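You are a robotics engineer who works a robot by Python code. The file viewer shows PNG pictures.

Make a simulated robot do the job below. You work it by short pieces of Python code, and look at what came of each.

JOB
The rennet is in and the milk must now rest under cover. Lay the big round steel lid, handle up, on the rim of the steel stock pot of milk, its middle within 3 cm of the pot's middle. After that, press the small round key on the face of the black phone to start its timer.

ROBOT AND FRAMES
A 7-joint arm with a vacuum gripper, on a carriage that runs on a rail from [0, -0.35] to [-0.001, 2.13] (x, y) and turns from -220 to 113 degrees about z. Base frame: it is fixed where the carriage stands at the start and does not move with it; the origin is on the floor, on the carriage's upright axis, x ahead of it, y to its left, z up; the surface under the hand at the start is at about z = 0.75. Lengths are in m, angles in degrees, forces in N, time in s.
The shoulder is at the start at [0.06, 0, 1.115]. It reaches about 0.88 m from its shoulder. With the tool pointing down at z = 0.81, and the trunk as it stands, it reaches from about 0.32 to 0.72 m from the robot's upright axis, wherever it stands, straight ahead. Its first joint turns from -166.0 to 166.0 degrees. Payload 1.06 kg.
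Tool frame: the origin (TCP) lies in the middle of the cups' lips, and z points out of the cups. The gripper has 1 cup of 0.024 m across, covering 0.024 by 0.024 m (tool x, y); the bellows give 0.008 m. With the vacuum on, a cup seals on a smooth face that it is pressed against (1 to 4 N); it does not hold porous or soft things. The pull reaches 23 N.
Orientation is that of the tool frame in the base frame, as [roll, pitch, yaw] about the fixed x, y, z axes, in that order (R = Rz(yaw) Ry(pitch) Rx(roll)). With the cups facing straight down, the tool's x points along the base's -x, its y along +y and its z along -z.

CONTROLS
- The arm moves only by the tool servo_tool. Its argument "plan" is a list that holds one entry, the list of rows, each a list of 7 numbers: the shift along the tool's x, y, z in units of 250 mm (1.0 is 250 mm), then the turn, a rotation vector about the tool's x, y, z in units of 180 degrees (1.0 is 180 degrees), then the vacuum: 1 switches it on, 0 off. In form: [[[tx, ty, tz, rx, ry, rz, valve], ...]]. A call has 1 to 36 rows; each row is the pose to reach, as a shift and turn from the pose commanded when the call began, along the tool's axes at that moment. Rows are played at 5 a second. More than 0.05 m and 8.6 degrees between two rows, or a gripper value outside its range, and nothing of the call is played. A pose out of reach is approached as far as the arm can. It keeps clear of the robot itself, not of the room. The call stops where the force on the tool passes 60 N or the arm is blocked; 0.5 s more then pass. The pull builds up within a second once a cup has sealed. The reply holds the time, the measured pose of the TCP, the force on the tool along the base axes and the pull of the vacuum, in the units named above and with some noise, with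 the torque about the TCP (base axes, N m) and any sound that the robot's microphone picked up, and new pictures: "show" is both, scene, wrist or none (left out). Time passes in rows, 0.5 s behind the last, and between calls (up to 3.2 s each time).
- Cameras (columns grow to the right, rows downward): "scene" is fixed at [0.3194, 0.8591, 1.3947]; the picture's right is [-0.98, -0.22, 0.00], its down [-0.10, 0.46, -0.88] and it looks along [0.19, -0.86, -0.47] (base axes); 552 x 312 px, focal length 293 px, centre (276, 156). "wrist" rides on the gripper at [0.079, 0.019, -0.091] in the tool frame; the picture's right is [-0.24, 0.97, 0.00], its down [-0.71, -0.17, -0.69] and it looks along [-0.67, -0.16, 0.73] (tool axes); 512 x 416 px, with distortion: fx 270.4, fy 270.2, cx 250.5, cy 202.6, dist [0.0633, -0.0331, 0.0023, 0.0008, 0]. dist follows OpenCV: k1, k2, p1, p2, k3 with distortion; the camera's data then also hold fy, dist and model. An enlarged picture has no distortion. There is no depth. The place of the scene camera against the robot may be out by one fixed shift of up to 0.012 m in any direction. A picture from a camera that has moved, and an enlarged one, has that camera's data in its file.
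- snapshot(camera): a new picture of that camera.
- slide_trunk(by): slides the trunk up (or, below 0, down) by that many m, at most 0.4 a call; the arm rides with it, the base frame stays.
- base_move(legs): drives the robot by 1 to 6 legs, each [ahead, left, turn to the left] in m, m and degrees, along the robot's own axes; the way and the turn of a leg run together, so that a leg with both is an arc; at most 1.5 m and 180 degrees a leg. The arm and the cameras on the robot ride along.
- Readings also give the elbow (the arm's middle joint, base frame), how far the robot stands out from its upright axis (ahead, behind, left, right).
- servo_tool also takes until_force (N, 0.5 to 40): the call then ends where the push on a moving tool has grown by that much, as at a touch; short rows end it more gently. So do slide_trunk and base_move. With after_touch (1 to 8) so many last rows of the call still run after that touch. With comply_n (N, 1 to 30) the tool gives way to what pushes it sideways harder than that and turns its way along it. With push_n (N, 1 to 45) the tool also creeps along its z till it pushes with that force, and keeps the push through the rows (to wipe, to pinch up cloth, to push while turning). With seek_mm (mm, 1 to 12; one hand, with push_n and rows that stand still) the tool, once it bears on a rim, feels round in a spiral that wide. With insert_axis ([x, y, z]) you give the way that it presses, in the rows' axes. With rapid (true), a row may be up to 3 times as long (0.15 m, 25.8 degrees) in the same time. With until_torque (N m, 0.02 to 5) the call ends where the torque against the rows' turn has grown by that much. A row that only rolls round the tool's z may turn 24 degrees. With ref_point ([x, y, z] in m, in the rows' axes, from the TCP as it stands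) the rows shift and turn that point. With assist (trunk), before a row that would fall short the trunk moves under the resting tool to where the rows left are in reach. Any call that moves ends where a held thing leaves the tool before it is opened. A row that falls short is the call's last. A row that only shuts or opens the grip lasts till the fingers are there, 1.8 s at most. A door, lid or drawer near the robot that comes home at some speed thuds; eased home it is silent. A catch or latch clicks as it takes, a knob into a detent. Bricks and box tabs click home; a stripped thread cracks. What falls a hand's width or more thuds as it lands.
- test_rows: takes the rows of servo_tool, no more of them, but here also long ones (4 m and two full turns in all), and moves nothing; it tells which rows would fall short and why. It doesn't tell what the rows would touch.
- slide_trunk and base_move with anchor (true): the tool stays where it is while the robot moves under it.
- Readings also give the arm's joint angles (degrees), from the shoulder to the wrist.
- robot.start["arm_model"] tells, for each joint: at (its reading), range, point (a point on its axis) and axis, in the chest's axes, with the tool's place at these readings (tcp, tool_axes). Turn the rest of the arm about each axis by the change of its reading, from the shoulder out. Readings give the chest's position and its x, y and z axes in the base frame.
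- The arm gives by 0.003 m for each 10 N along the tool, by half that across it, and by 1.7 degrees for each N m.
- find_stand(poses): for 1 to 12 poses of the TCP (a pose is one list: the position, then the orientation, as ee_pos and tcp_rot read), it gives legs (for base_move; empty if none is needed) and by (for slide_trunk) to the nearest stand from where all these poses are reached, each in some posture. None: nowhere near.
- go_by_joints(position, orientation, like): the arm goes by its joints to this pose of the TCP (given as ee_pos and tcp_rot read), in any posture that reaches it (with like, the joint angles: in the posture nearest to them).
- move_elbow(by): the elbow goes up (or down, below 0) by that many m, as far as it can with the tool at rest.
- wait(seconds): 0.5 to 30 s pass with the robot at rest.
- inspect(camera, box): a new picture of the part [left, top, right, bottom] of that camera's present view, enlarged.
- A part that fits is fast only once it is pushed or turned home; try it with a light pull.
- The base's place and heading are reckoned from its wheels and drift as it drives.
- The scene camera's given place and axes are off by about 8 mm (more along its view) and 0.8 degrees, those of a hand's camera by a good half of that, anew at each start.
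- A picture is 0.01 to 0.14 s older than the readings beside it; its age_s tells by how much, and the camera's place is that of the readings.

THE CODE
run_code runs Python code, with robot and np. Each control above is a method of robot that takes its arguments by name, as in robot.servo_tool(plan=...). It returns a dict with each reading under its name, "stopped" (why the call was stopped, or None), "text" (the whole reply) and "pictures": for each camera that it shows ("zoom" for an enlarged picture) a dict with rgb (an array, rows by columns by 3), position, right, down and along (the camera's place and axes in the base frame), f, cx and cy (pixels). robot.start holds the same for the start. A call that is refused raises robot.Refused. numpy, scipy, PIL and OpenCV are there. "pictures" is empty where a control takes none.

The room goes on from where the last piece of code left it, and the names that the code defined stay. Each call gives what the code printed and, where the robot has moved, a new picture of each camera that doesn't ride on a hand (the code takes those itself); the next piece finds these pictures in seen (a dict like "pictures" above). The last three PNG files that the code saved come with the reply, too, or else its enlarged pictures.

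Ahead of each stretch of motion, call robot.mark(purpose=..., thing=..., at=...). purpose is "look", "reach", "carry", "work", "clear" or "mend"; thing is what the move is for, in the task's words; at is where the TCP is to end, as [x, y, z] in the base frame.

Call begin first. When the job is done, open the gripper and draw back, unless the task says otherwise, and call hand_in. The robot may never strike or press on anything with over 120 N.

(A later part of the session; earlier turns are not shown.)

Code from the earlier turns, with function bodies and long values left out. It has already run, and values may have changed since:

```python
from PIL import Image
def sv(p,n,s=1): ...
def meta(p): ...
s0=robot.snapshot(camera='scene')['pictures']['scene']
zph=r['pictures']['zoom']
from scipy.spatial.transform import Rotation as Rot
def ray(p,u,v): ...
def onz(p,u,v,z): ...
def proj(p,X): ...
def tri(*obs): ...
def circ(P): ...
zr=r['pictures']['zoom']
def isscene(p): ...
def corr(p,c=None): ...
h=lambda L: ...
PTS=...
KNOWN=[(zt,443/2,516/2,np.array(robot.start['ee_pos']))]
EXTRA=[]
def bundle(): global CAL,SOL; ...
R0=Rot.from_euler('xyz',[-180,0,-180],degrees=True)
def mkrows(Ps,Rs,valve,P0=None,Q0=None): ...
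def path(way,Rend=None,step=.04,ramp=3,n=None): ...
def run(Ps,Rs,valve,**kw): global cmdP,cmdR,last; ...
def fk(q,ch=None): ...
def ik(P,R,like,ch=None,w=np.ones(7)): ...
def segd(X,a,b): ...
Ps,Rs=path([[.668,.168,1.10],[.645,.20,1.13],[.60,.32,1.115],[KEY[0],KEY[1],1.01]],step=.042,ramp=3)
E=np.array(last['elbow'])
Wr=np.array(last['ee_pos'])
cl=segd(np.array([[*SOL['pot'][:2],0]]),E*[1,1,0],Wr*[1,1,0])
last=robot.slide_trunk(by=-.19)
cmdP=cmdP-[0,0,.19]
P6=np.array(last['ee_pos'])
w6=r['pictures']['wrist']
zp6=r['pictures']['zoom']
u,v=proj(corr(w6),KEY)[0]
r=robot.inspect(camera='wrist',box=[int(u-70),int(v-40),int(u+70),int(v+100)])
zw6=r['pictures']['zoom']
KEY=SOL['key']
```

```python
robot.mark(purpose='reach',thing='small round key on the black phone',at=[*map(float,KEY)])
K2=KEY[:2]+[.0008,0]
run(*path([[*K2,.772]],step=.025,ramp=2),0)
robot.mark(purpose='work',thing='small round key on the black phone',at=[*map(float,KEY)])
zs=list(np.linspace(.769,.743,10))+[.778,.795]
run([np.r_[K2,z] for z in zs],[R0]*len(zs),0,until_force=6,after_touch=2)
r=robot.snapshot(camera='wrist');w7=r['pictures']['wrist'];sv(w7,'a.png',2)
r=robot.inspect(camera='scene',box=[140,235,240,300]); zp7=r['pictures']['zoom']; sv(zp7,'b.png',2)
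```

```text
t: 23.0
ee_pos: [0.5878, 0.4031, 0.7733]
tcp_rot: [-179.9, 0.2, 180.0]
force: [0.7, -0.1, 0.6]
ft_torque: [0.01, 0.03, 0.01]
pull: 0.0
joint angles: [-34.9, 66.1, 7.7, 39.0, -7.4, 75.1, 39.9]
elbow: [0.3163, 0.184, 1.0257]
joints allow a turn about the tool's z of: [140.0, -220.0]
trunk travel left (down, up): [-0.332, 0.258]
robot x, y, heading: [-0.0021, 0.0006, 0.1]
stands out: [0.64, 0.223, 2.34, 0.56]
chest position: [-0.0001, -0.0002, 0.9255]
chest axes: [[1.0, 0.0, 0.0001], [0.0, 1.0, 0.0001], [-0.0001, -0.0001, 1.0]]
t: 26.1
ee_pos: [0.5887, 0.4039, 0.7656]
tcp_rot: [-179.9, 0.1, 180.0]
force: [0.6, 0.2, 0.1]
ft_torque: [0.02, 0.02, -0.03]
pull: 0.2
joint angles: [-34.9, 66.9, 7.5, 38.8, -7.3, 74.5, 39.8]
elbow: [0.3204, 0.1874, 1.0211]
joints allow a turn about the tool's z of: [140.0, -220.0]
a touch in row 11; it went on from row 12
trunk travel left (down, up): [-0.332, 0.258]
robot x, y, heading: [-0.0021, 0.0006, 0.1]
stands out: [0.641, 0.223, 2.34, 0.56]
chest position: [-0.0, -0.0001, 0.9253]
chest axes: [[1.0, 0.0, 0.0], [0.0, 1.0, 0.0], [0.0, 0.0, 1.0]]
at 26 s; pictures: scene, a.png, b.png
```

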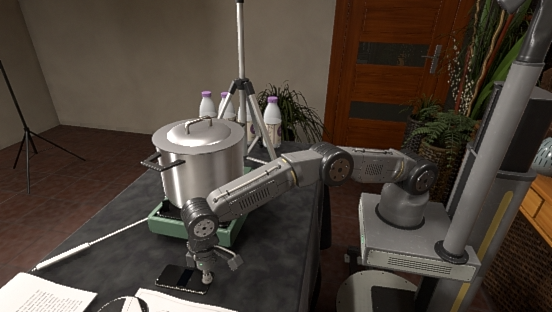

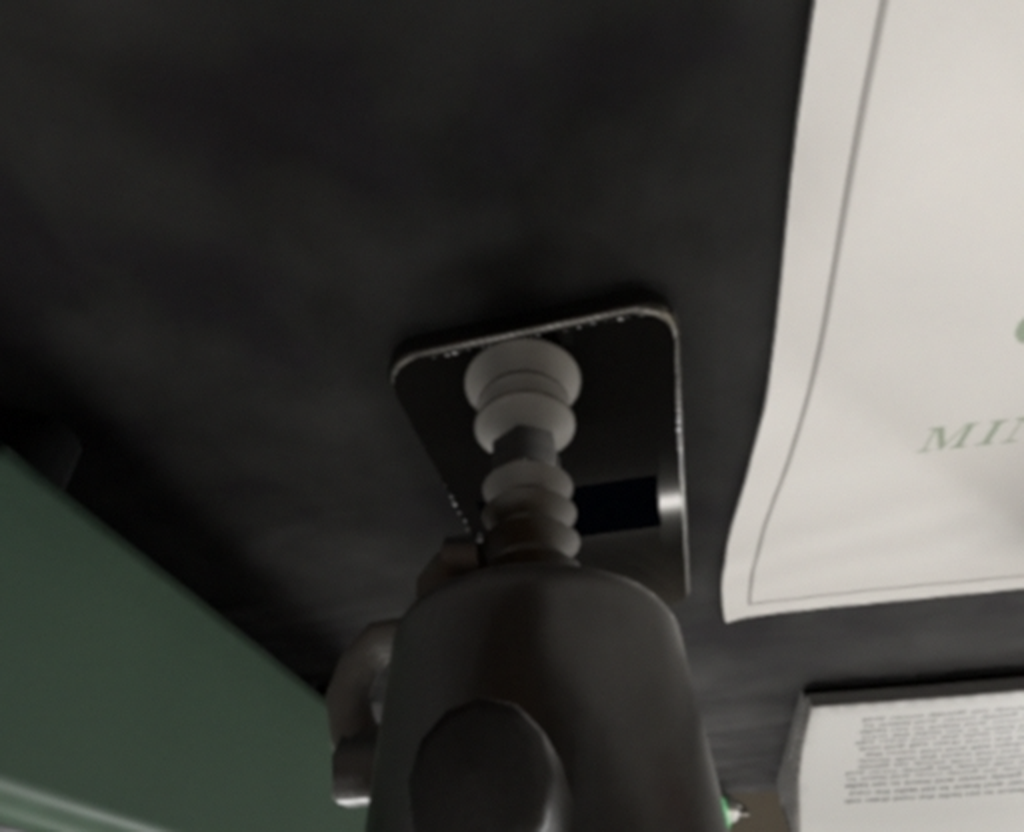

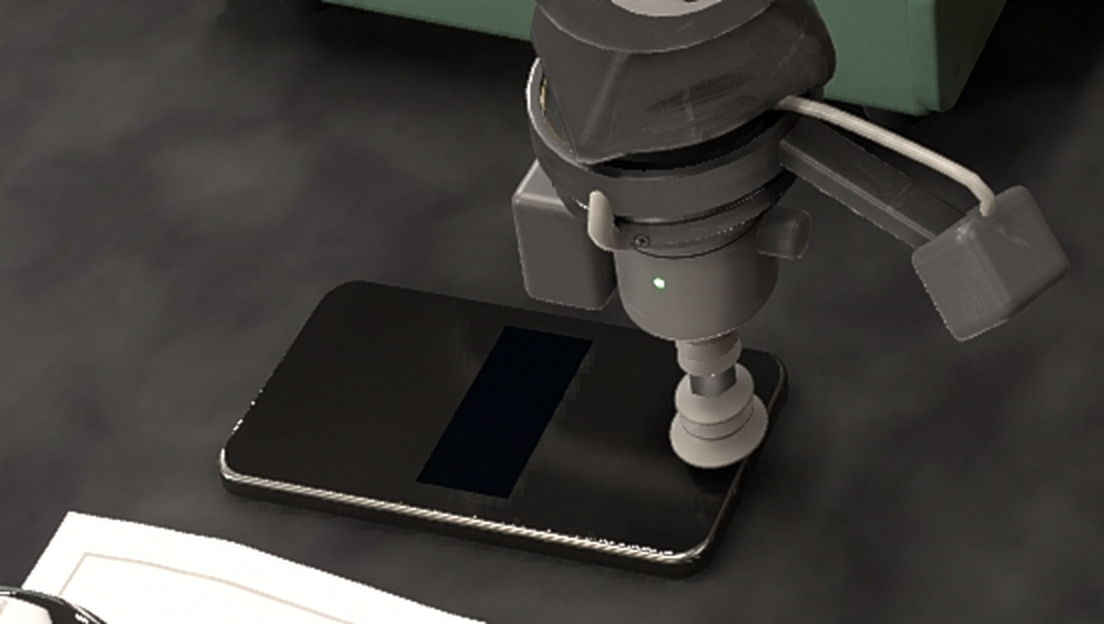

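```python
r=robot.inspect(camera='scene',box=[145,255,225,300]); z8=r['pictures']['zoom']
A=np.vstack([zph['rgb'],z8['rgb']]).astype(float)
Image.fromarray((255*(A/255)**.5).astype(np.uint8)).resize((828,936)).save('a.png')
def crop(p,u,v,w,s): 
    a=p['rgb'][int(v-w):int(v+w),int(u-w):int(u+w)].astype(float)
    return np.array(Image.fromarray((255*(a/255)**.6).astype(np.uint8)).resize((s,s),Image.LANCZOS))
Image.fromarray(np.hstack([crop(zph,424,183,30,500),crop(zw6,276,107,50,500)])).save('b.png')
print(cmdP)
```

```text
[0.589  0.4034 0.795 ]
at 26 s; pictures: a.png, b.png
```

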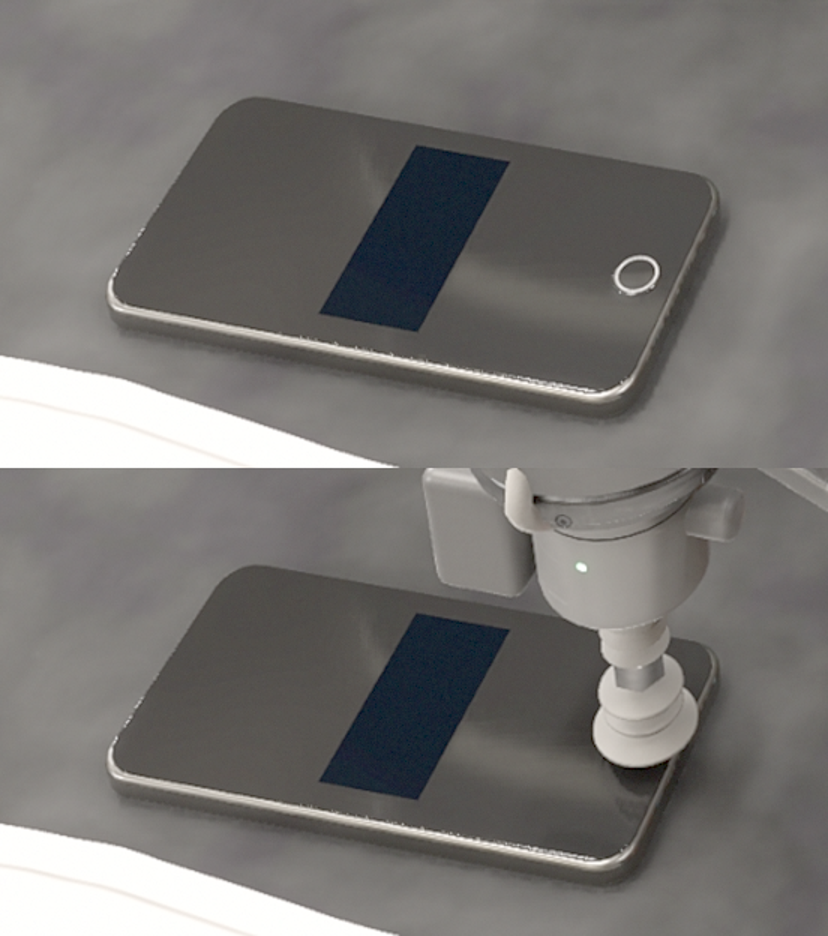

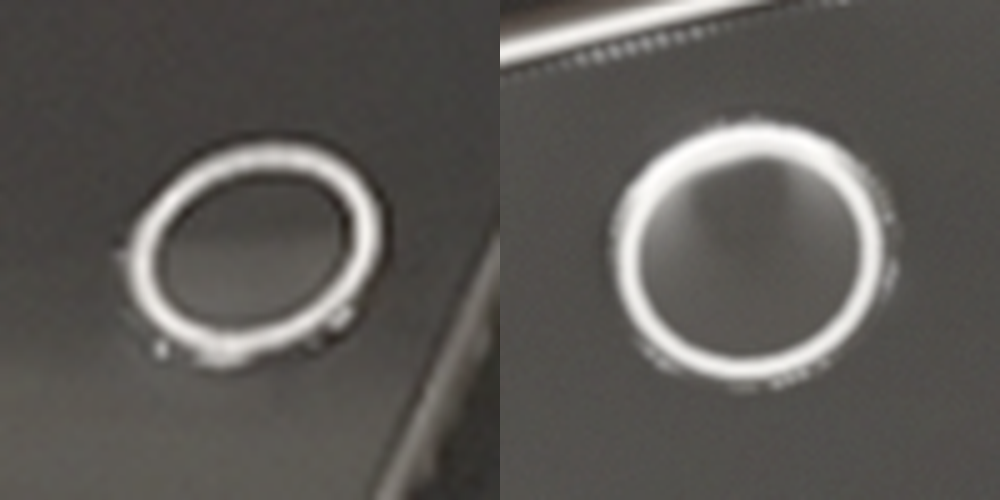

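```python
P7=np.array(last['ee_pos']);cmdP=np.array([.589,.4034,P7[2]])
PTS['d1'].append((w7,657/2,476/2));PTS['d2'].append((w7,659/2,526/2));KNOWN.append((zp7,718/2,428/2,P7))
EXTRA[:]=[lambda S:[(S['key'][2]-S['d1'][2]-.0005)/.0005,(S['d2'][2]-S['d1'][2])/.0003]]
bundle();KEY=SOL['key']
a=np.radians(28);RT=Rot.from_rotvec([0,-a,0])*R0;ax=RT.apply([0,0,1]);print(ax)
lip=.0115*np.array([np.cos(a),0,np.sin(a)]);TC=KEY+lip
Ps,Rs=path([TC-.007*ax],Rend=RT,n=5,ramp=1.2);print(Ps)
print(robot.test_rows(plan=[mkrows(list(Ps)+[TC+.018*ax],Rs+[RT],0)])['text'])
```

```text
cal [-0.0021  0.0073 -0.0121  0.0089  0.016  -0.0114 -0.0063 -0.0008  0.0049
 -0.0086  0.0021 -0.001 ] rms 0.8256287492471418 3.5525411289764444
fn [ 0.4968 -0.2372  0.7704] [0.0011 0.0008 0.0013]
ff [ 0.4587 -0.3078  0.7702] [0.0011 0.001  0.0014]
knob [ 0.5314 -0.0125  0.8116] [0.0013 0.0011 0.0015]
ball [ 0.4762 -0.0769  0.7546] [0.0013 0.001  0.0018]
c1 [ 0.5997 -0.0536  0.8296] [0.0014 0.0011 0.0016]
c2 [0.6019 0.0328 0.83  ] [0.0017 0.0013 0.0018]
hub [ 0.671  -0.183   1.1321] [0.0038 0.0017 0.0025]
bot [ 0.6029 -0.4378  0.9968] [0.0059 0.0048 0.0066]
ph [ 0.6074 -0.0065  1.0321] [0.0011 0.0013 0.0011]
ht [ 0.4789 -0.2741  0.7973] [0.0013 0.0015 0.0023]
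key [0.5882 0.4035 0.7578] [0.001  0.0005 0.0014]
d1 [0.6335 0.43   0.7573] [0.0012 0.0006 0.0013]
d2 [0.659  0.4303 0.7573] [0.0014 0.0006 0.0013]
lid [ 0.4791 -0.2732  0.7586  0.1282] [0.001  0.0007 0.0011 0.0004]
dome [ 0.4783 -0.2728  0.7606  0.0896] [0.001  0.0007 0.0013 0.0004]
pot [0.6908 0.1532 1.052  0.1223] [0.0012 0.0013 0.0009 0.0006]
[ 0.4695 -0.     -0.8829]
[[0.5898 0.4034 0.7661]
 [0.5913 0.4034 0.767 ]
 [0.5928 0.4034 0.7679]
 [0.5942 0.4035 0.7688]
 [0.5951 0.4035 0.7694]]
every row is in reach
at 26 s; pictures: scene
```

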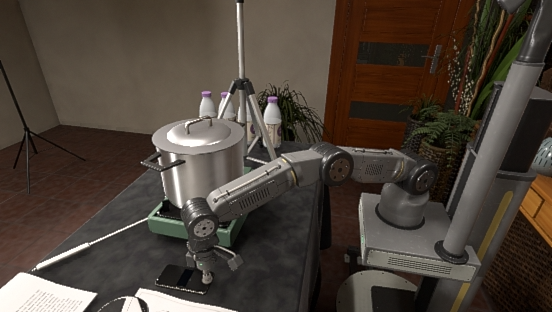

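```python
robot.mark(purpose='mend',thing='small round key on the black phone',at=[*map(float,Ps[-1])])
run(Ps,Rs,0)
P9=np.array(last['ee_pos'])
r=robot.inspect(camera='wrist',box=[190,120,330,240]);w9=r['pictures']['zoom'];sv(w9,'a.png',2)
r=robot.inspect(camera='scene',box=[150,245,250,305]); zp9=r['pictures']['zoom']; sv(zp9,'b.png',2)
print(P9-lip,proj(corr(w9),[KEY,P9-lip])*2)
```

```text
t: 27.4
ee_pos: [0.5945, 0.4033, 0.771]
tcp_rot: [-179.9, 28.1, 180.0]
force: [-0.2, 0.0, 0.3]
ft_torque: [-0.03, -0.01, 0.0]
pull: 0.1
joint angles: [-46.6, 52.2, -7.1, 70.3, -21.5, 38.8, 57.9]
elbow: [0.2579, 0.2033, 1.102]
joints allow a turn about the tool's z of: [150.0, -250.0]
trunk travel left (down, up): [-0.332, 0.258]
robot x, y, heading: [-0.0021, 0.0006, 0.1]
stands out: [0.606, 0.223, 2.34, 0.56]
chest position: [-0.0, -0.0001, 0.9255]
chest axes: [[1.0, 0.0, 0.0], [0.0, 1.0, 0.0], [0.0, 0.0, 1.0]]
[0.5843 0.4033 0.7656] [[502.7895 278.9138]
 [504.3023 369.8628]]
at 27 s; pictures: scene, a.png, b.png
```

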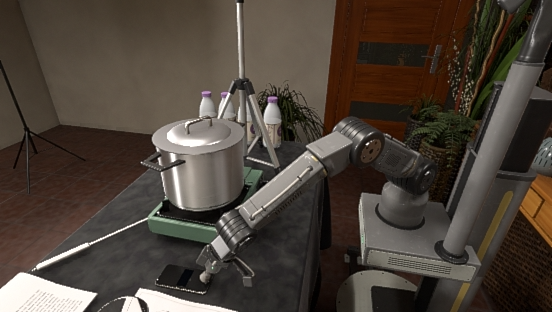

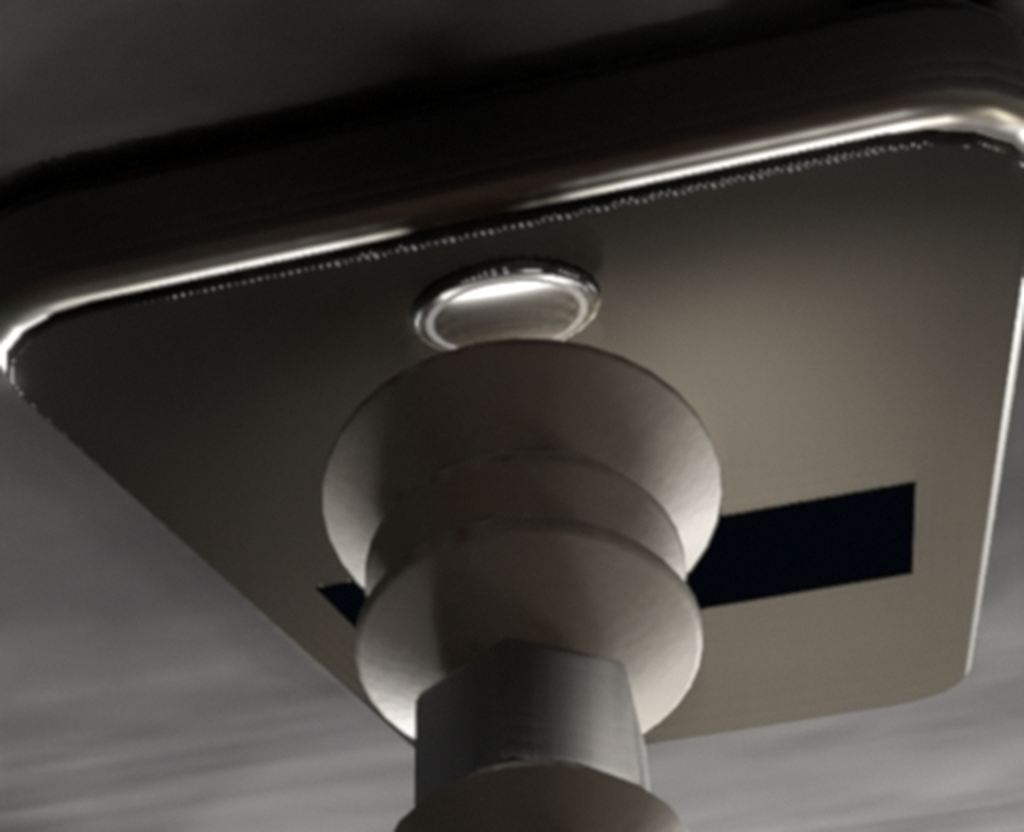

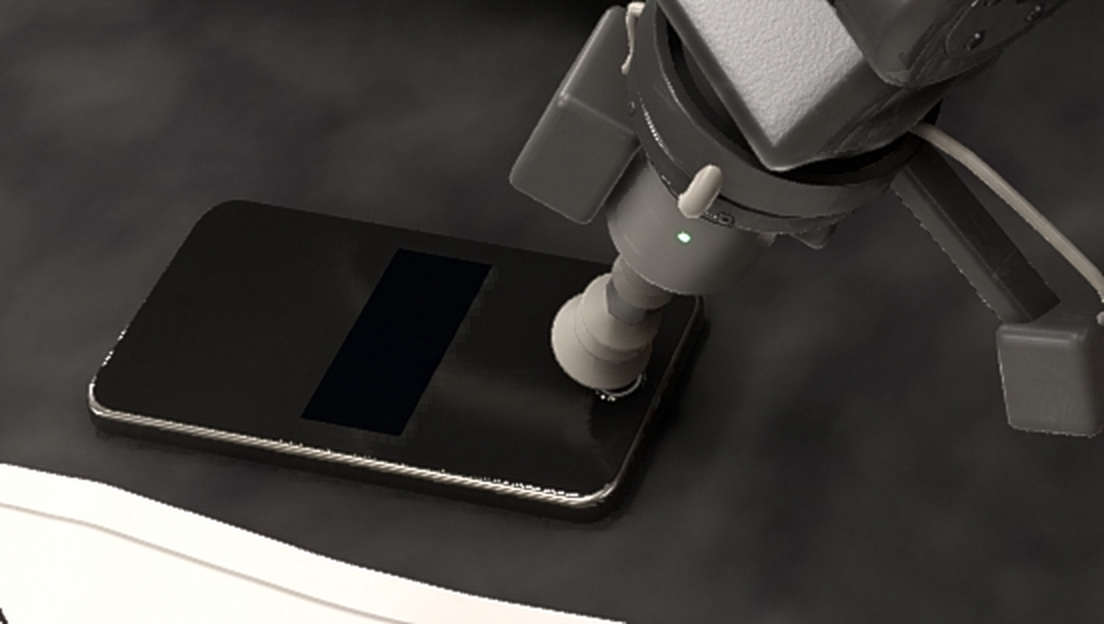

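```python
PTS['key'].append((w9,507/2,313/2));PTS['d1'].append((w9,916/2,482/2));PTS['d2'].append((w9,912/2,572/2))
bundle()
c6=corr(zw6);dia=116/2/c6['f']*np.dot(SOL['key']-c6['position'],c6['along']);print('dia',dia)
c9=corr(w9);dep=dia*c9['f']*2/188;o,d=ray(c9,507/2,313/2);K9=o+d*dep/np.dot(d,c9['along']);print('key by size',K9)
print('lip',P9-lip,'on axis to key height',P9-lip+ax*((K9[2]-(P9-lip)[2])/ax[2]))
```

```text
cal [-0.0021  0.0065 -0.0105  0.0086  0.0166 -0.0129 -0.006  -0.0008  0.0034
 -0.0087  0.0029 -0.0028] rms 0.8938325319774112 4.2262784095375485
fn [ 0.4959 -0.2365  0.7714] [0.0011 0.0008 0.0012]
ff [ 0.458  -0.3073  0.7712] [0.001  0.001  0.0014]
knob [ 0.5301 -0.0118  0.8126] [0.0011 0.001  0.0014]
ball [ 0.475  -0.0765  0.7557] [0.0012 0.001  0.0018]
c1 [ 0.5985 -0.0529  0.8305] [0.0012 0.0011 0.0015]
c2 [0.6004 0.0335 0.8311] [0.0015 0.0012 0.0016]
hub [ 0.6705 -0.1819  1.1327] [0.0037 0.0017 0.0024]
bot [ 0.6029 -0.4374  0.9973] [0.0056 0.0046 0.0062]
ph [ 0.6064 -0.0053  1.0327] [0.0011 0.0012 0.0011]
ht [ 0.4781 -0.2736  0.7981] [0.0012 0.0014 0.0023]
key [0.5861 0.4041 0.761 ] [0.0005 0.0005 0.0004]
d1 [0.6308 0.4302 0.7605] [0.0006 0.0006 0.0005]
d2 [0.6559 0.4305 0.7605] [0.0006 0.0006 0.0005]
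lid [ 0.4782 -0.2727  0.7597  0.1282] [0.0009 0.0007 0.001  0.0004]
dome [ 0.4774 -0.2723  0.7617  0.0896] [0.0009 0.0007 0.0012 0.0004]
pot [0.6895 0.1541 1.0526 0.1219] [0.0011 0.0012 0.0009 0.0005]
dia 0.011454210297643796
key by size [0.5866 0.4041 0.7608]
lip [0.5843 0.4033 0.7656] on axis to key height [0.5869 0.4033 0.7608]
at 27 s; pictures: none, as the robot has not moved
```

```python
robot.mark(purpose='work',thing='small round key on the black phone',at=[*map(float,P9+ax*.014)])
cmdP=P9.copy();cmdR=RT
ds=list(np.linspace(.003,.026,9))+[-.004,-.02]
run([P9+ax*d+[0,.0006,0] for d in ds],[RT]*len(ds),0,until_force=7,after_touch=2)
cmdP=np.array(last['ee_pos'])
r=robot.snapshot(camera='wrist');w10=r['pictures']['wrist'];sv(w10,'a.png',2)
r=robot.inspect(camera='scene',box=[150,245,250,305]); zp10=r['pictures']['zoom']; sv(zp10,'b.png',2)
```

```text
t: 30.5
ee_pos: [0.5796, 0.404, 0.7961]
tcp_rot: [-179.9, 28.0, -179.9]
force: [-0.3, -0.3, -1.2]
ft_torque: [0.0, 0.02, 0.01]
pull: 0.0
joint angles: [-48.1, 48.5, -7.4, 72.8, -21.3, 40.3, 58.2]
elbow: [0.2465, 0.2028, 1.1143]
joints allow a turn about the tool's z of: [150.0, -250.0]
a touch in row 9; it went on from row 10
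trunk travel left (down, up): [-0.332, 0.258]
robot x, y, heading: [-0.0021, 0.0006, 0.1]
stands out: [0.592, 0.223, 2.34, 0.56]
chest position: [0.0001, -0.0001, 0.9254]
chest axes: [[1.0, 0.0, -0.0001], [0.0, 1.0, 0.0], [0.0001, 0.0, 1.0]]
heard: click
at 30 s; pictures: scene, a.png, b.png
```

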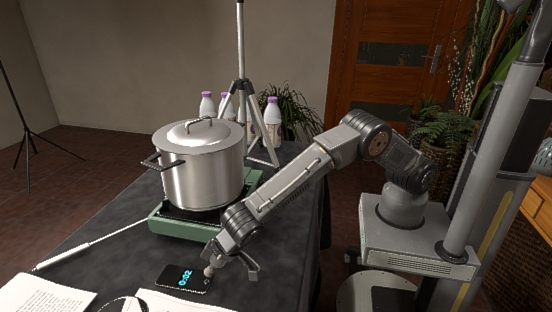

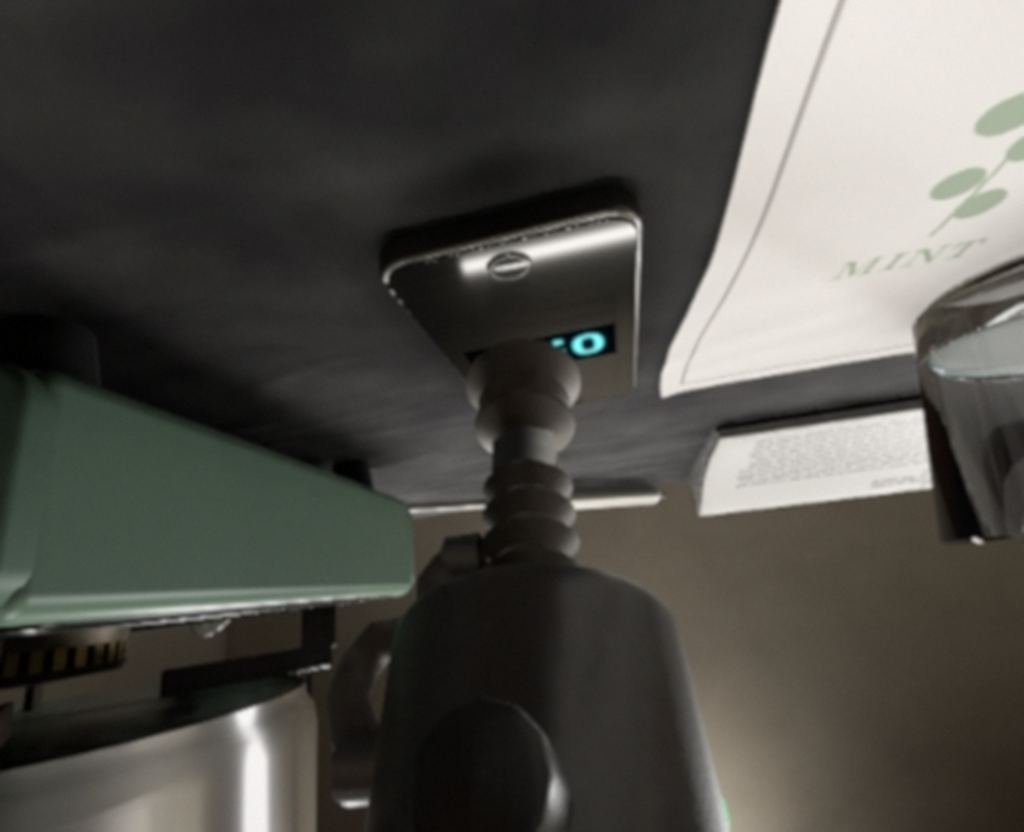

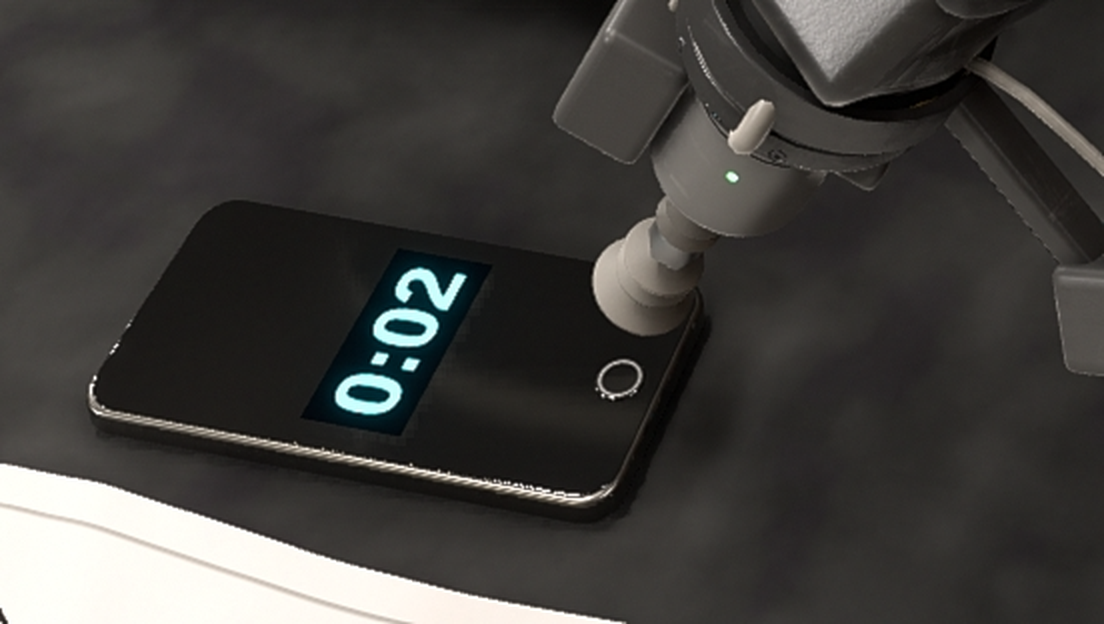

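```python
END=[.48,.39,.93]
robot.mark(purpose='clear',thing='black phone',at=END)
run(*path([END],Rend=Rot.from_rotvec([0,-np.radians(10),0])*R0,step=.04,ramp=2),0)
r=robot.inspect(camera='scene',box=[135,95,260,170]); zr11=r['pictures']['zoom']; sv(zr11,'a.png',2)
r=robot.inspect(camera='scene',box=[150,245,250,305]); sv(r['pictures']['zoom'],'b.png')
```

```text
t: 32.1
ee_pos: [0.4805, 0.3883, 0.9298]
tcp_rot: [180.0, 10.1, -179.9]
force: [0.0, 0.1, 0.5]
ft_torque: [-0.02, 0.01, 0.0]
pull: 0.0
joint angles: [-44.0, 31.4, 1.9, 75.2, -8.8, 66.5, 48.3]
elbow: [0.2061, 0.1412, 1.1871]
joints allow a turn about the tool's z of: [160.0, -240.0]
trunk travel left (down, up): [-0.332, 0.258]
robot x, y, heading: [-0.0021, 0.0006, 0.1]
stands out: [0.513, 0.223, 2.34, 0.56]
chest position: [-0.0, -0.0, 0.9254]
chest axes: [[1.0, 0.0, -0.0001], [0.0, 1.0, -0.0001], [0.0001, 0.0001, 1.0]]
at 32 s; pictures: scene, a.png, b.png
```

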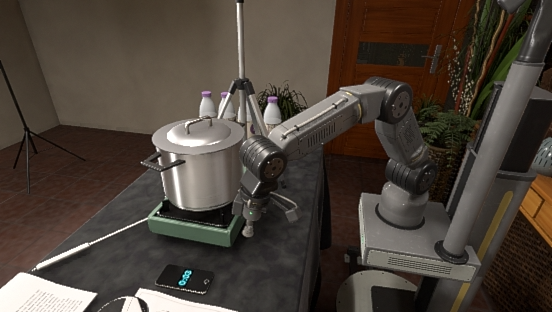

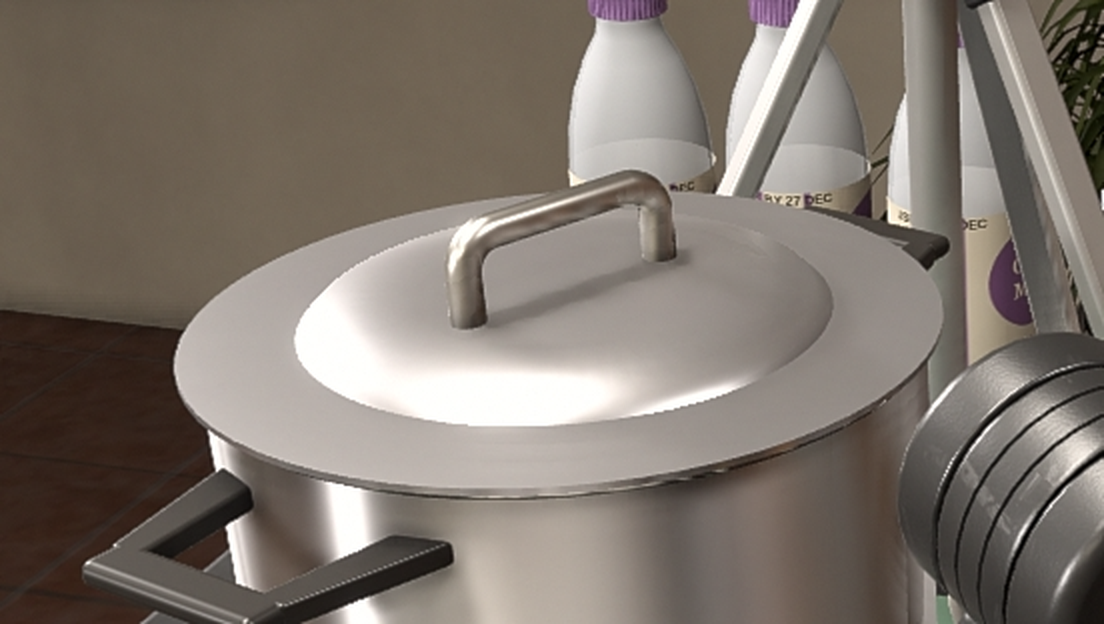

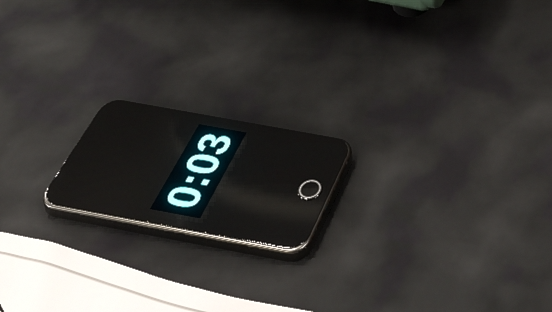

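```python
L=h([(174,365),(205,305),(300,248),(430,210),(740,196),(860,226),(943,312),(900,385),(780,443),(620,480),(480,488),(330,473),(220,434)])
for z in (1.053,1.056):
    c=circ([onz(corr(zr11),u,v,z) for u,v in L]);print(z,c,np.linalg.norm(c[0]-SOL['pot'][:2]))
```

```text
1.053 (array([0.6923, 0.1498]), np.float64(0.1294), np.float64(0.00038)) 0.005142904709731992
1.056 (array([0.689 , 0.1561]), np.float64(0.1282), np.float64(0.00038)) 0.0020710001652926103
at 32 s; pictures: none, as the robot has not moved
```

Request:
hand_in()

```text
Handed in.
```

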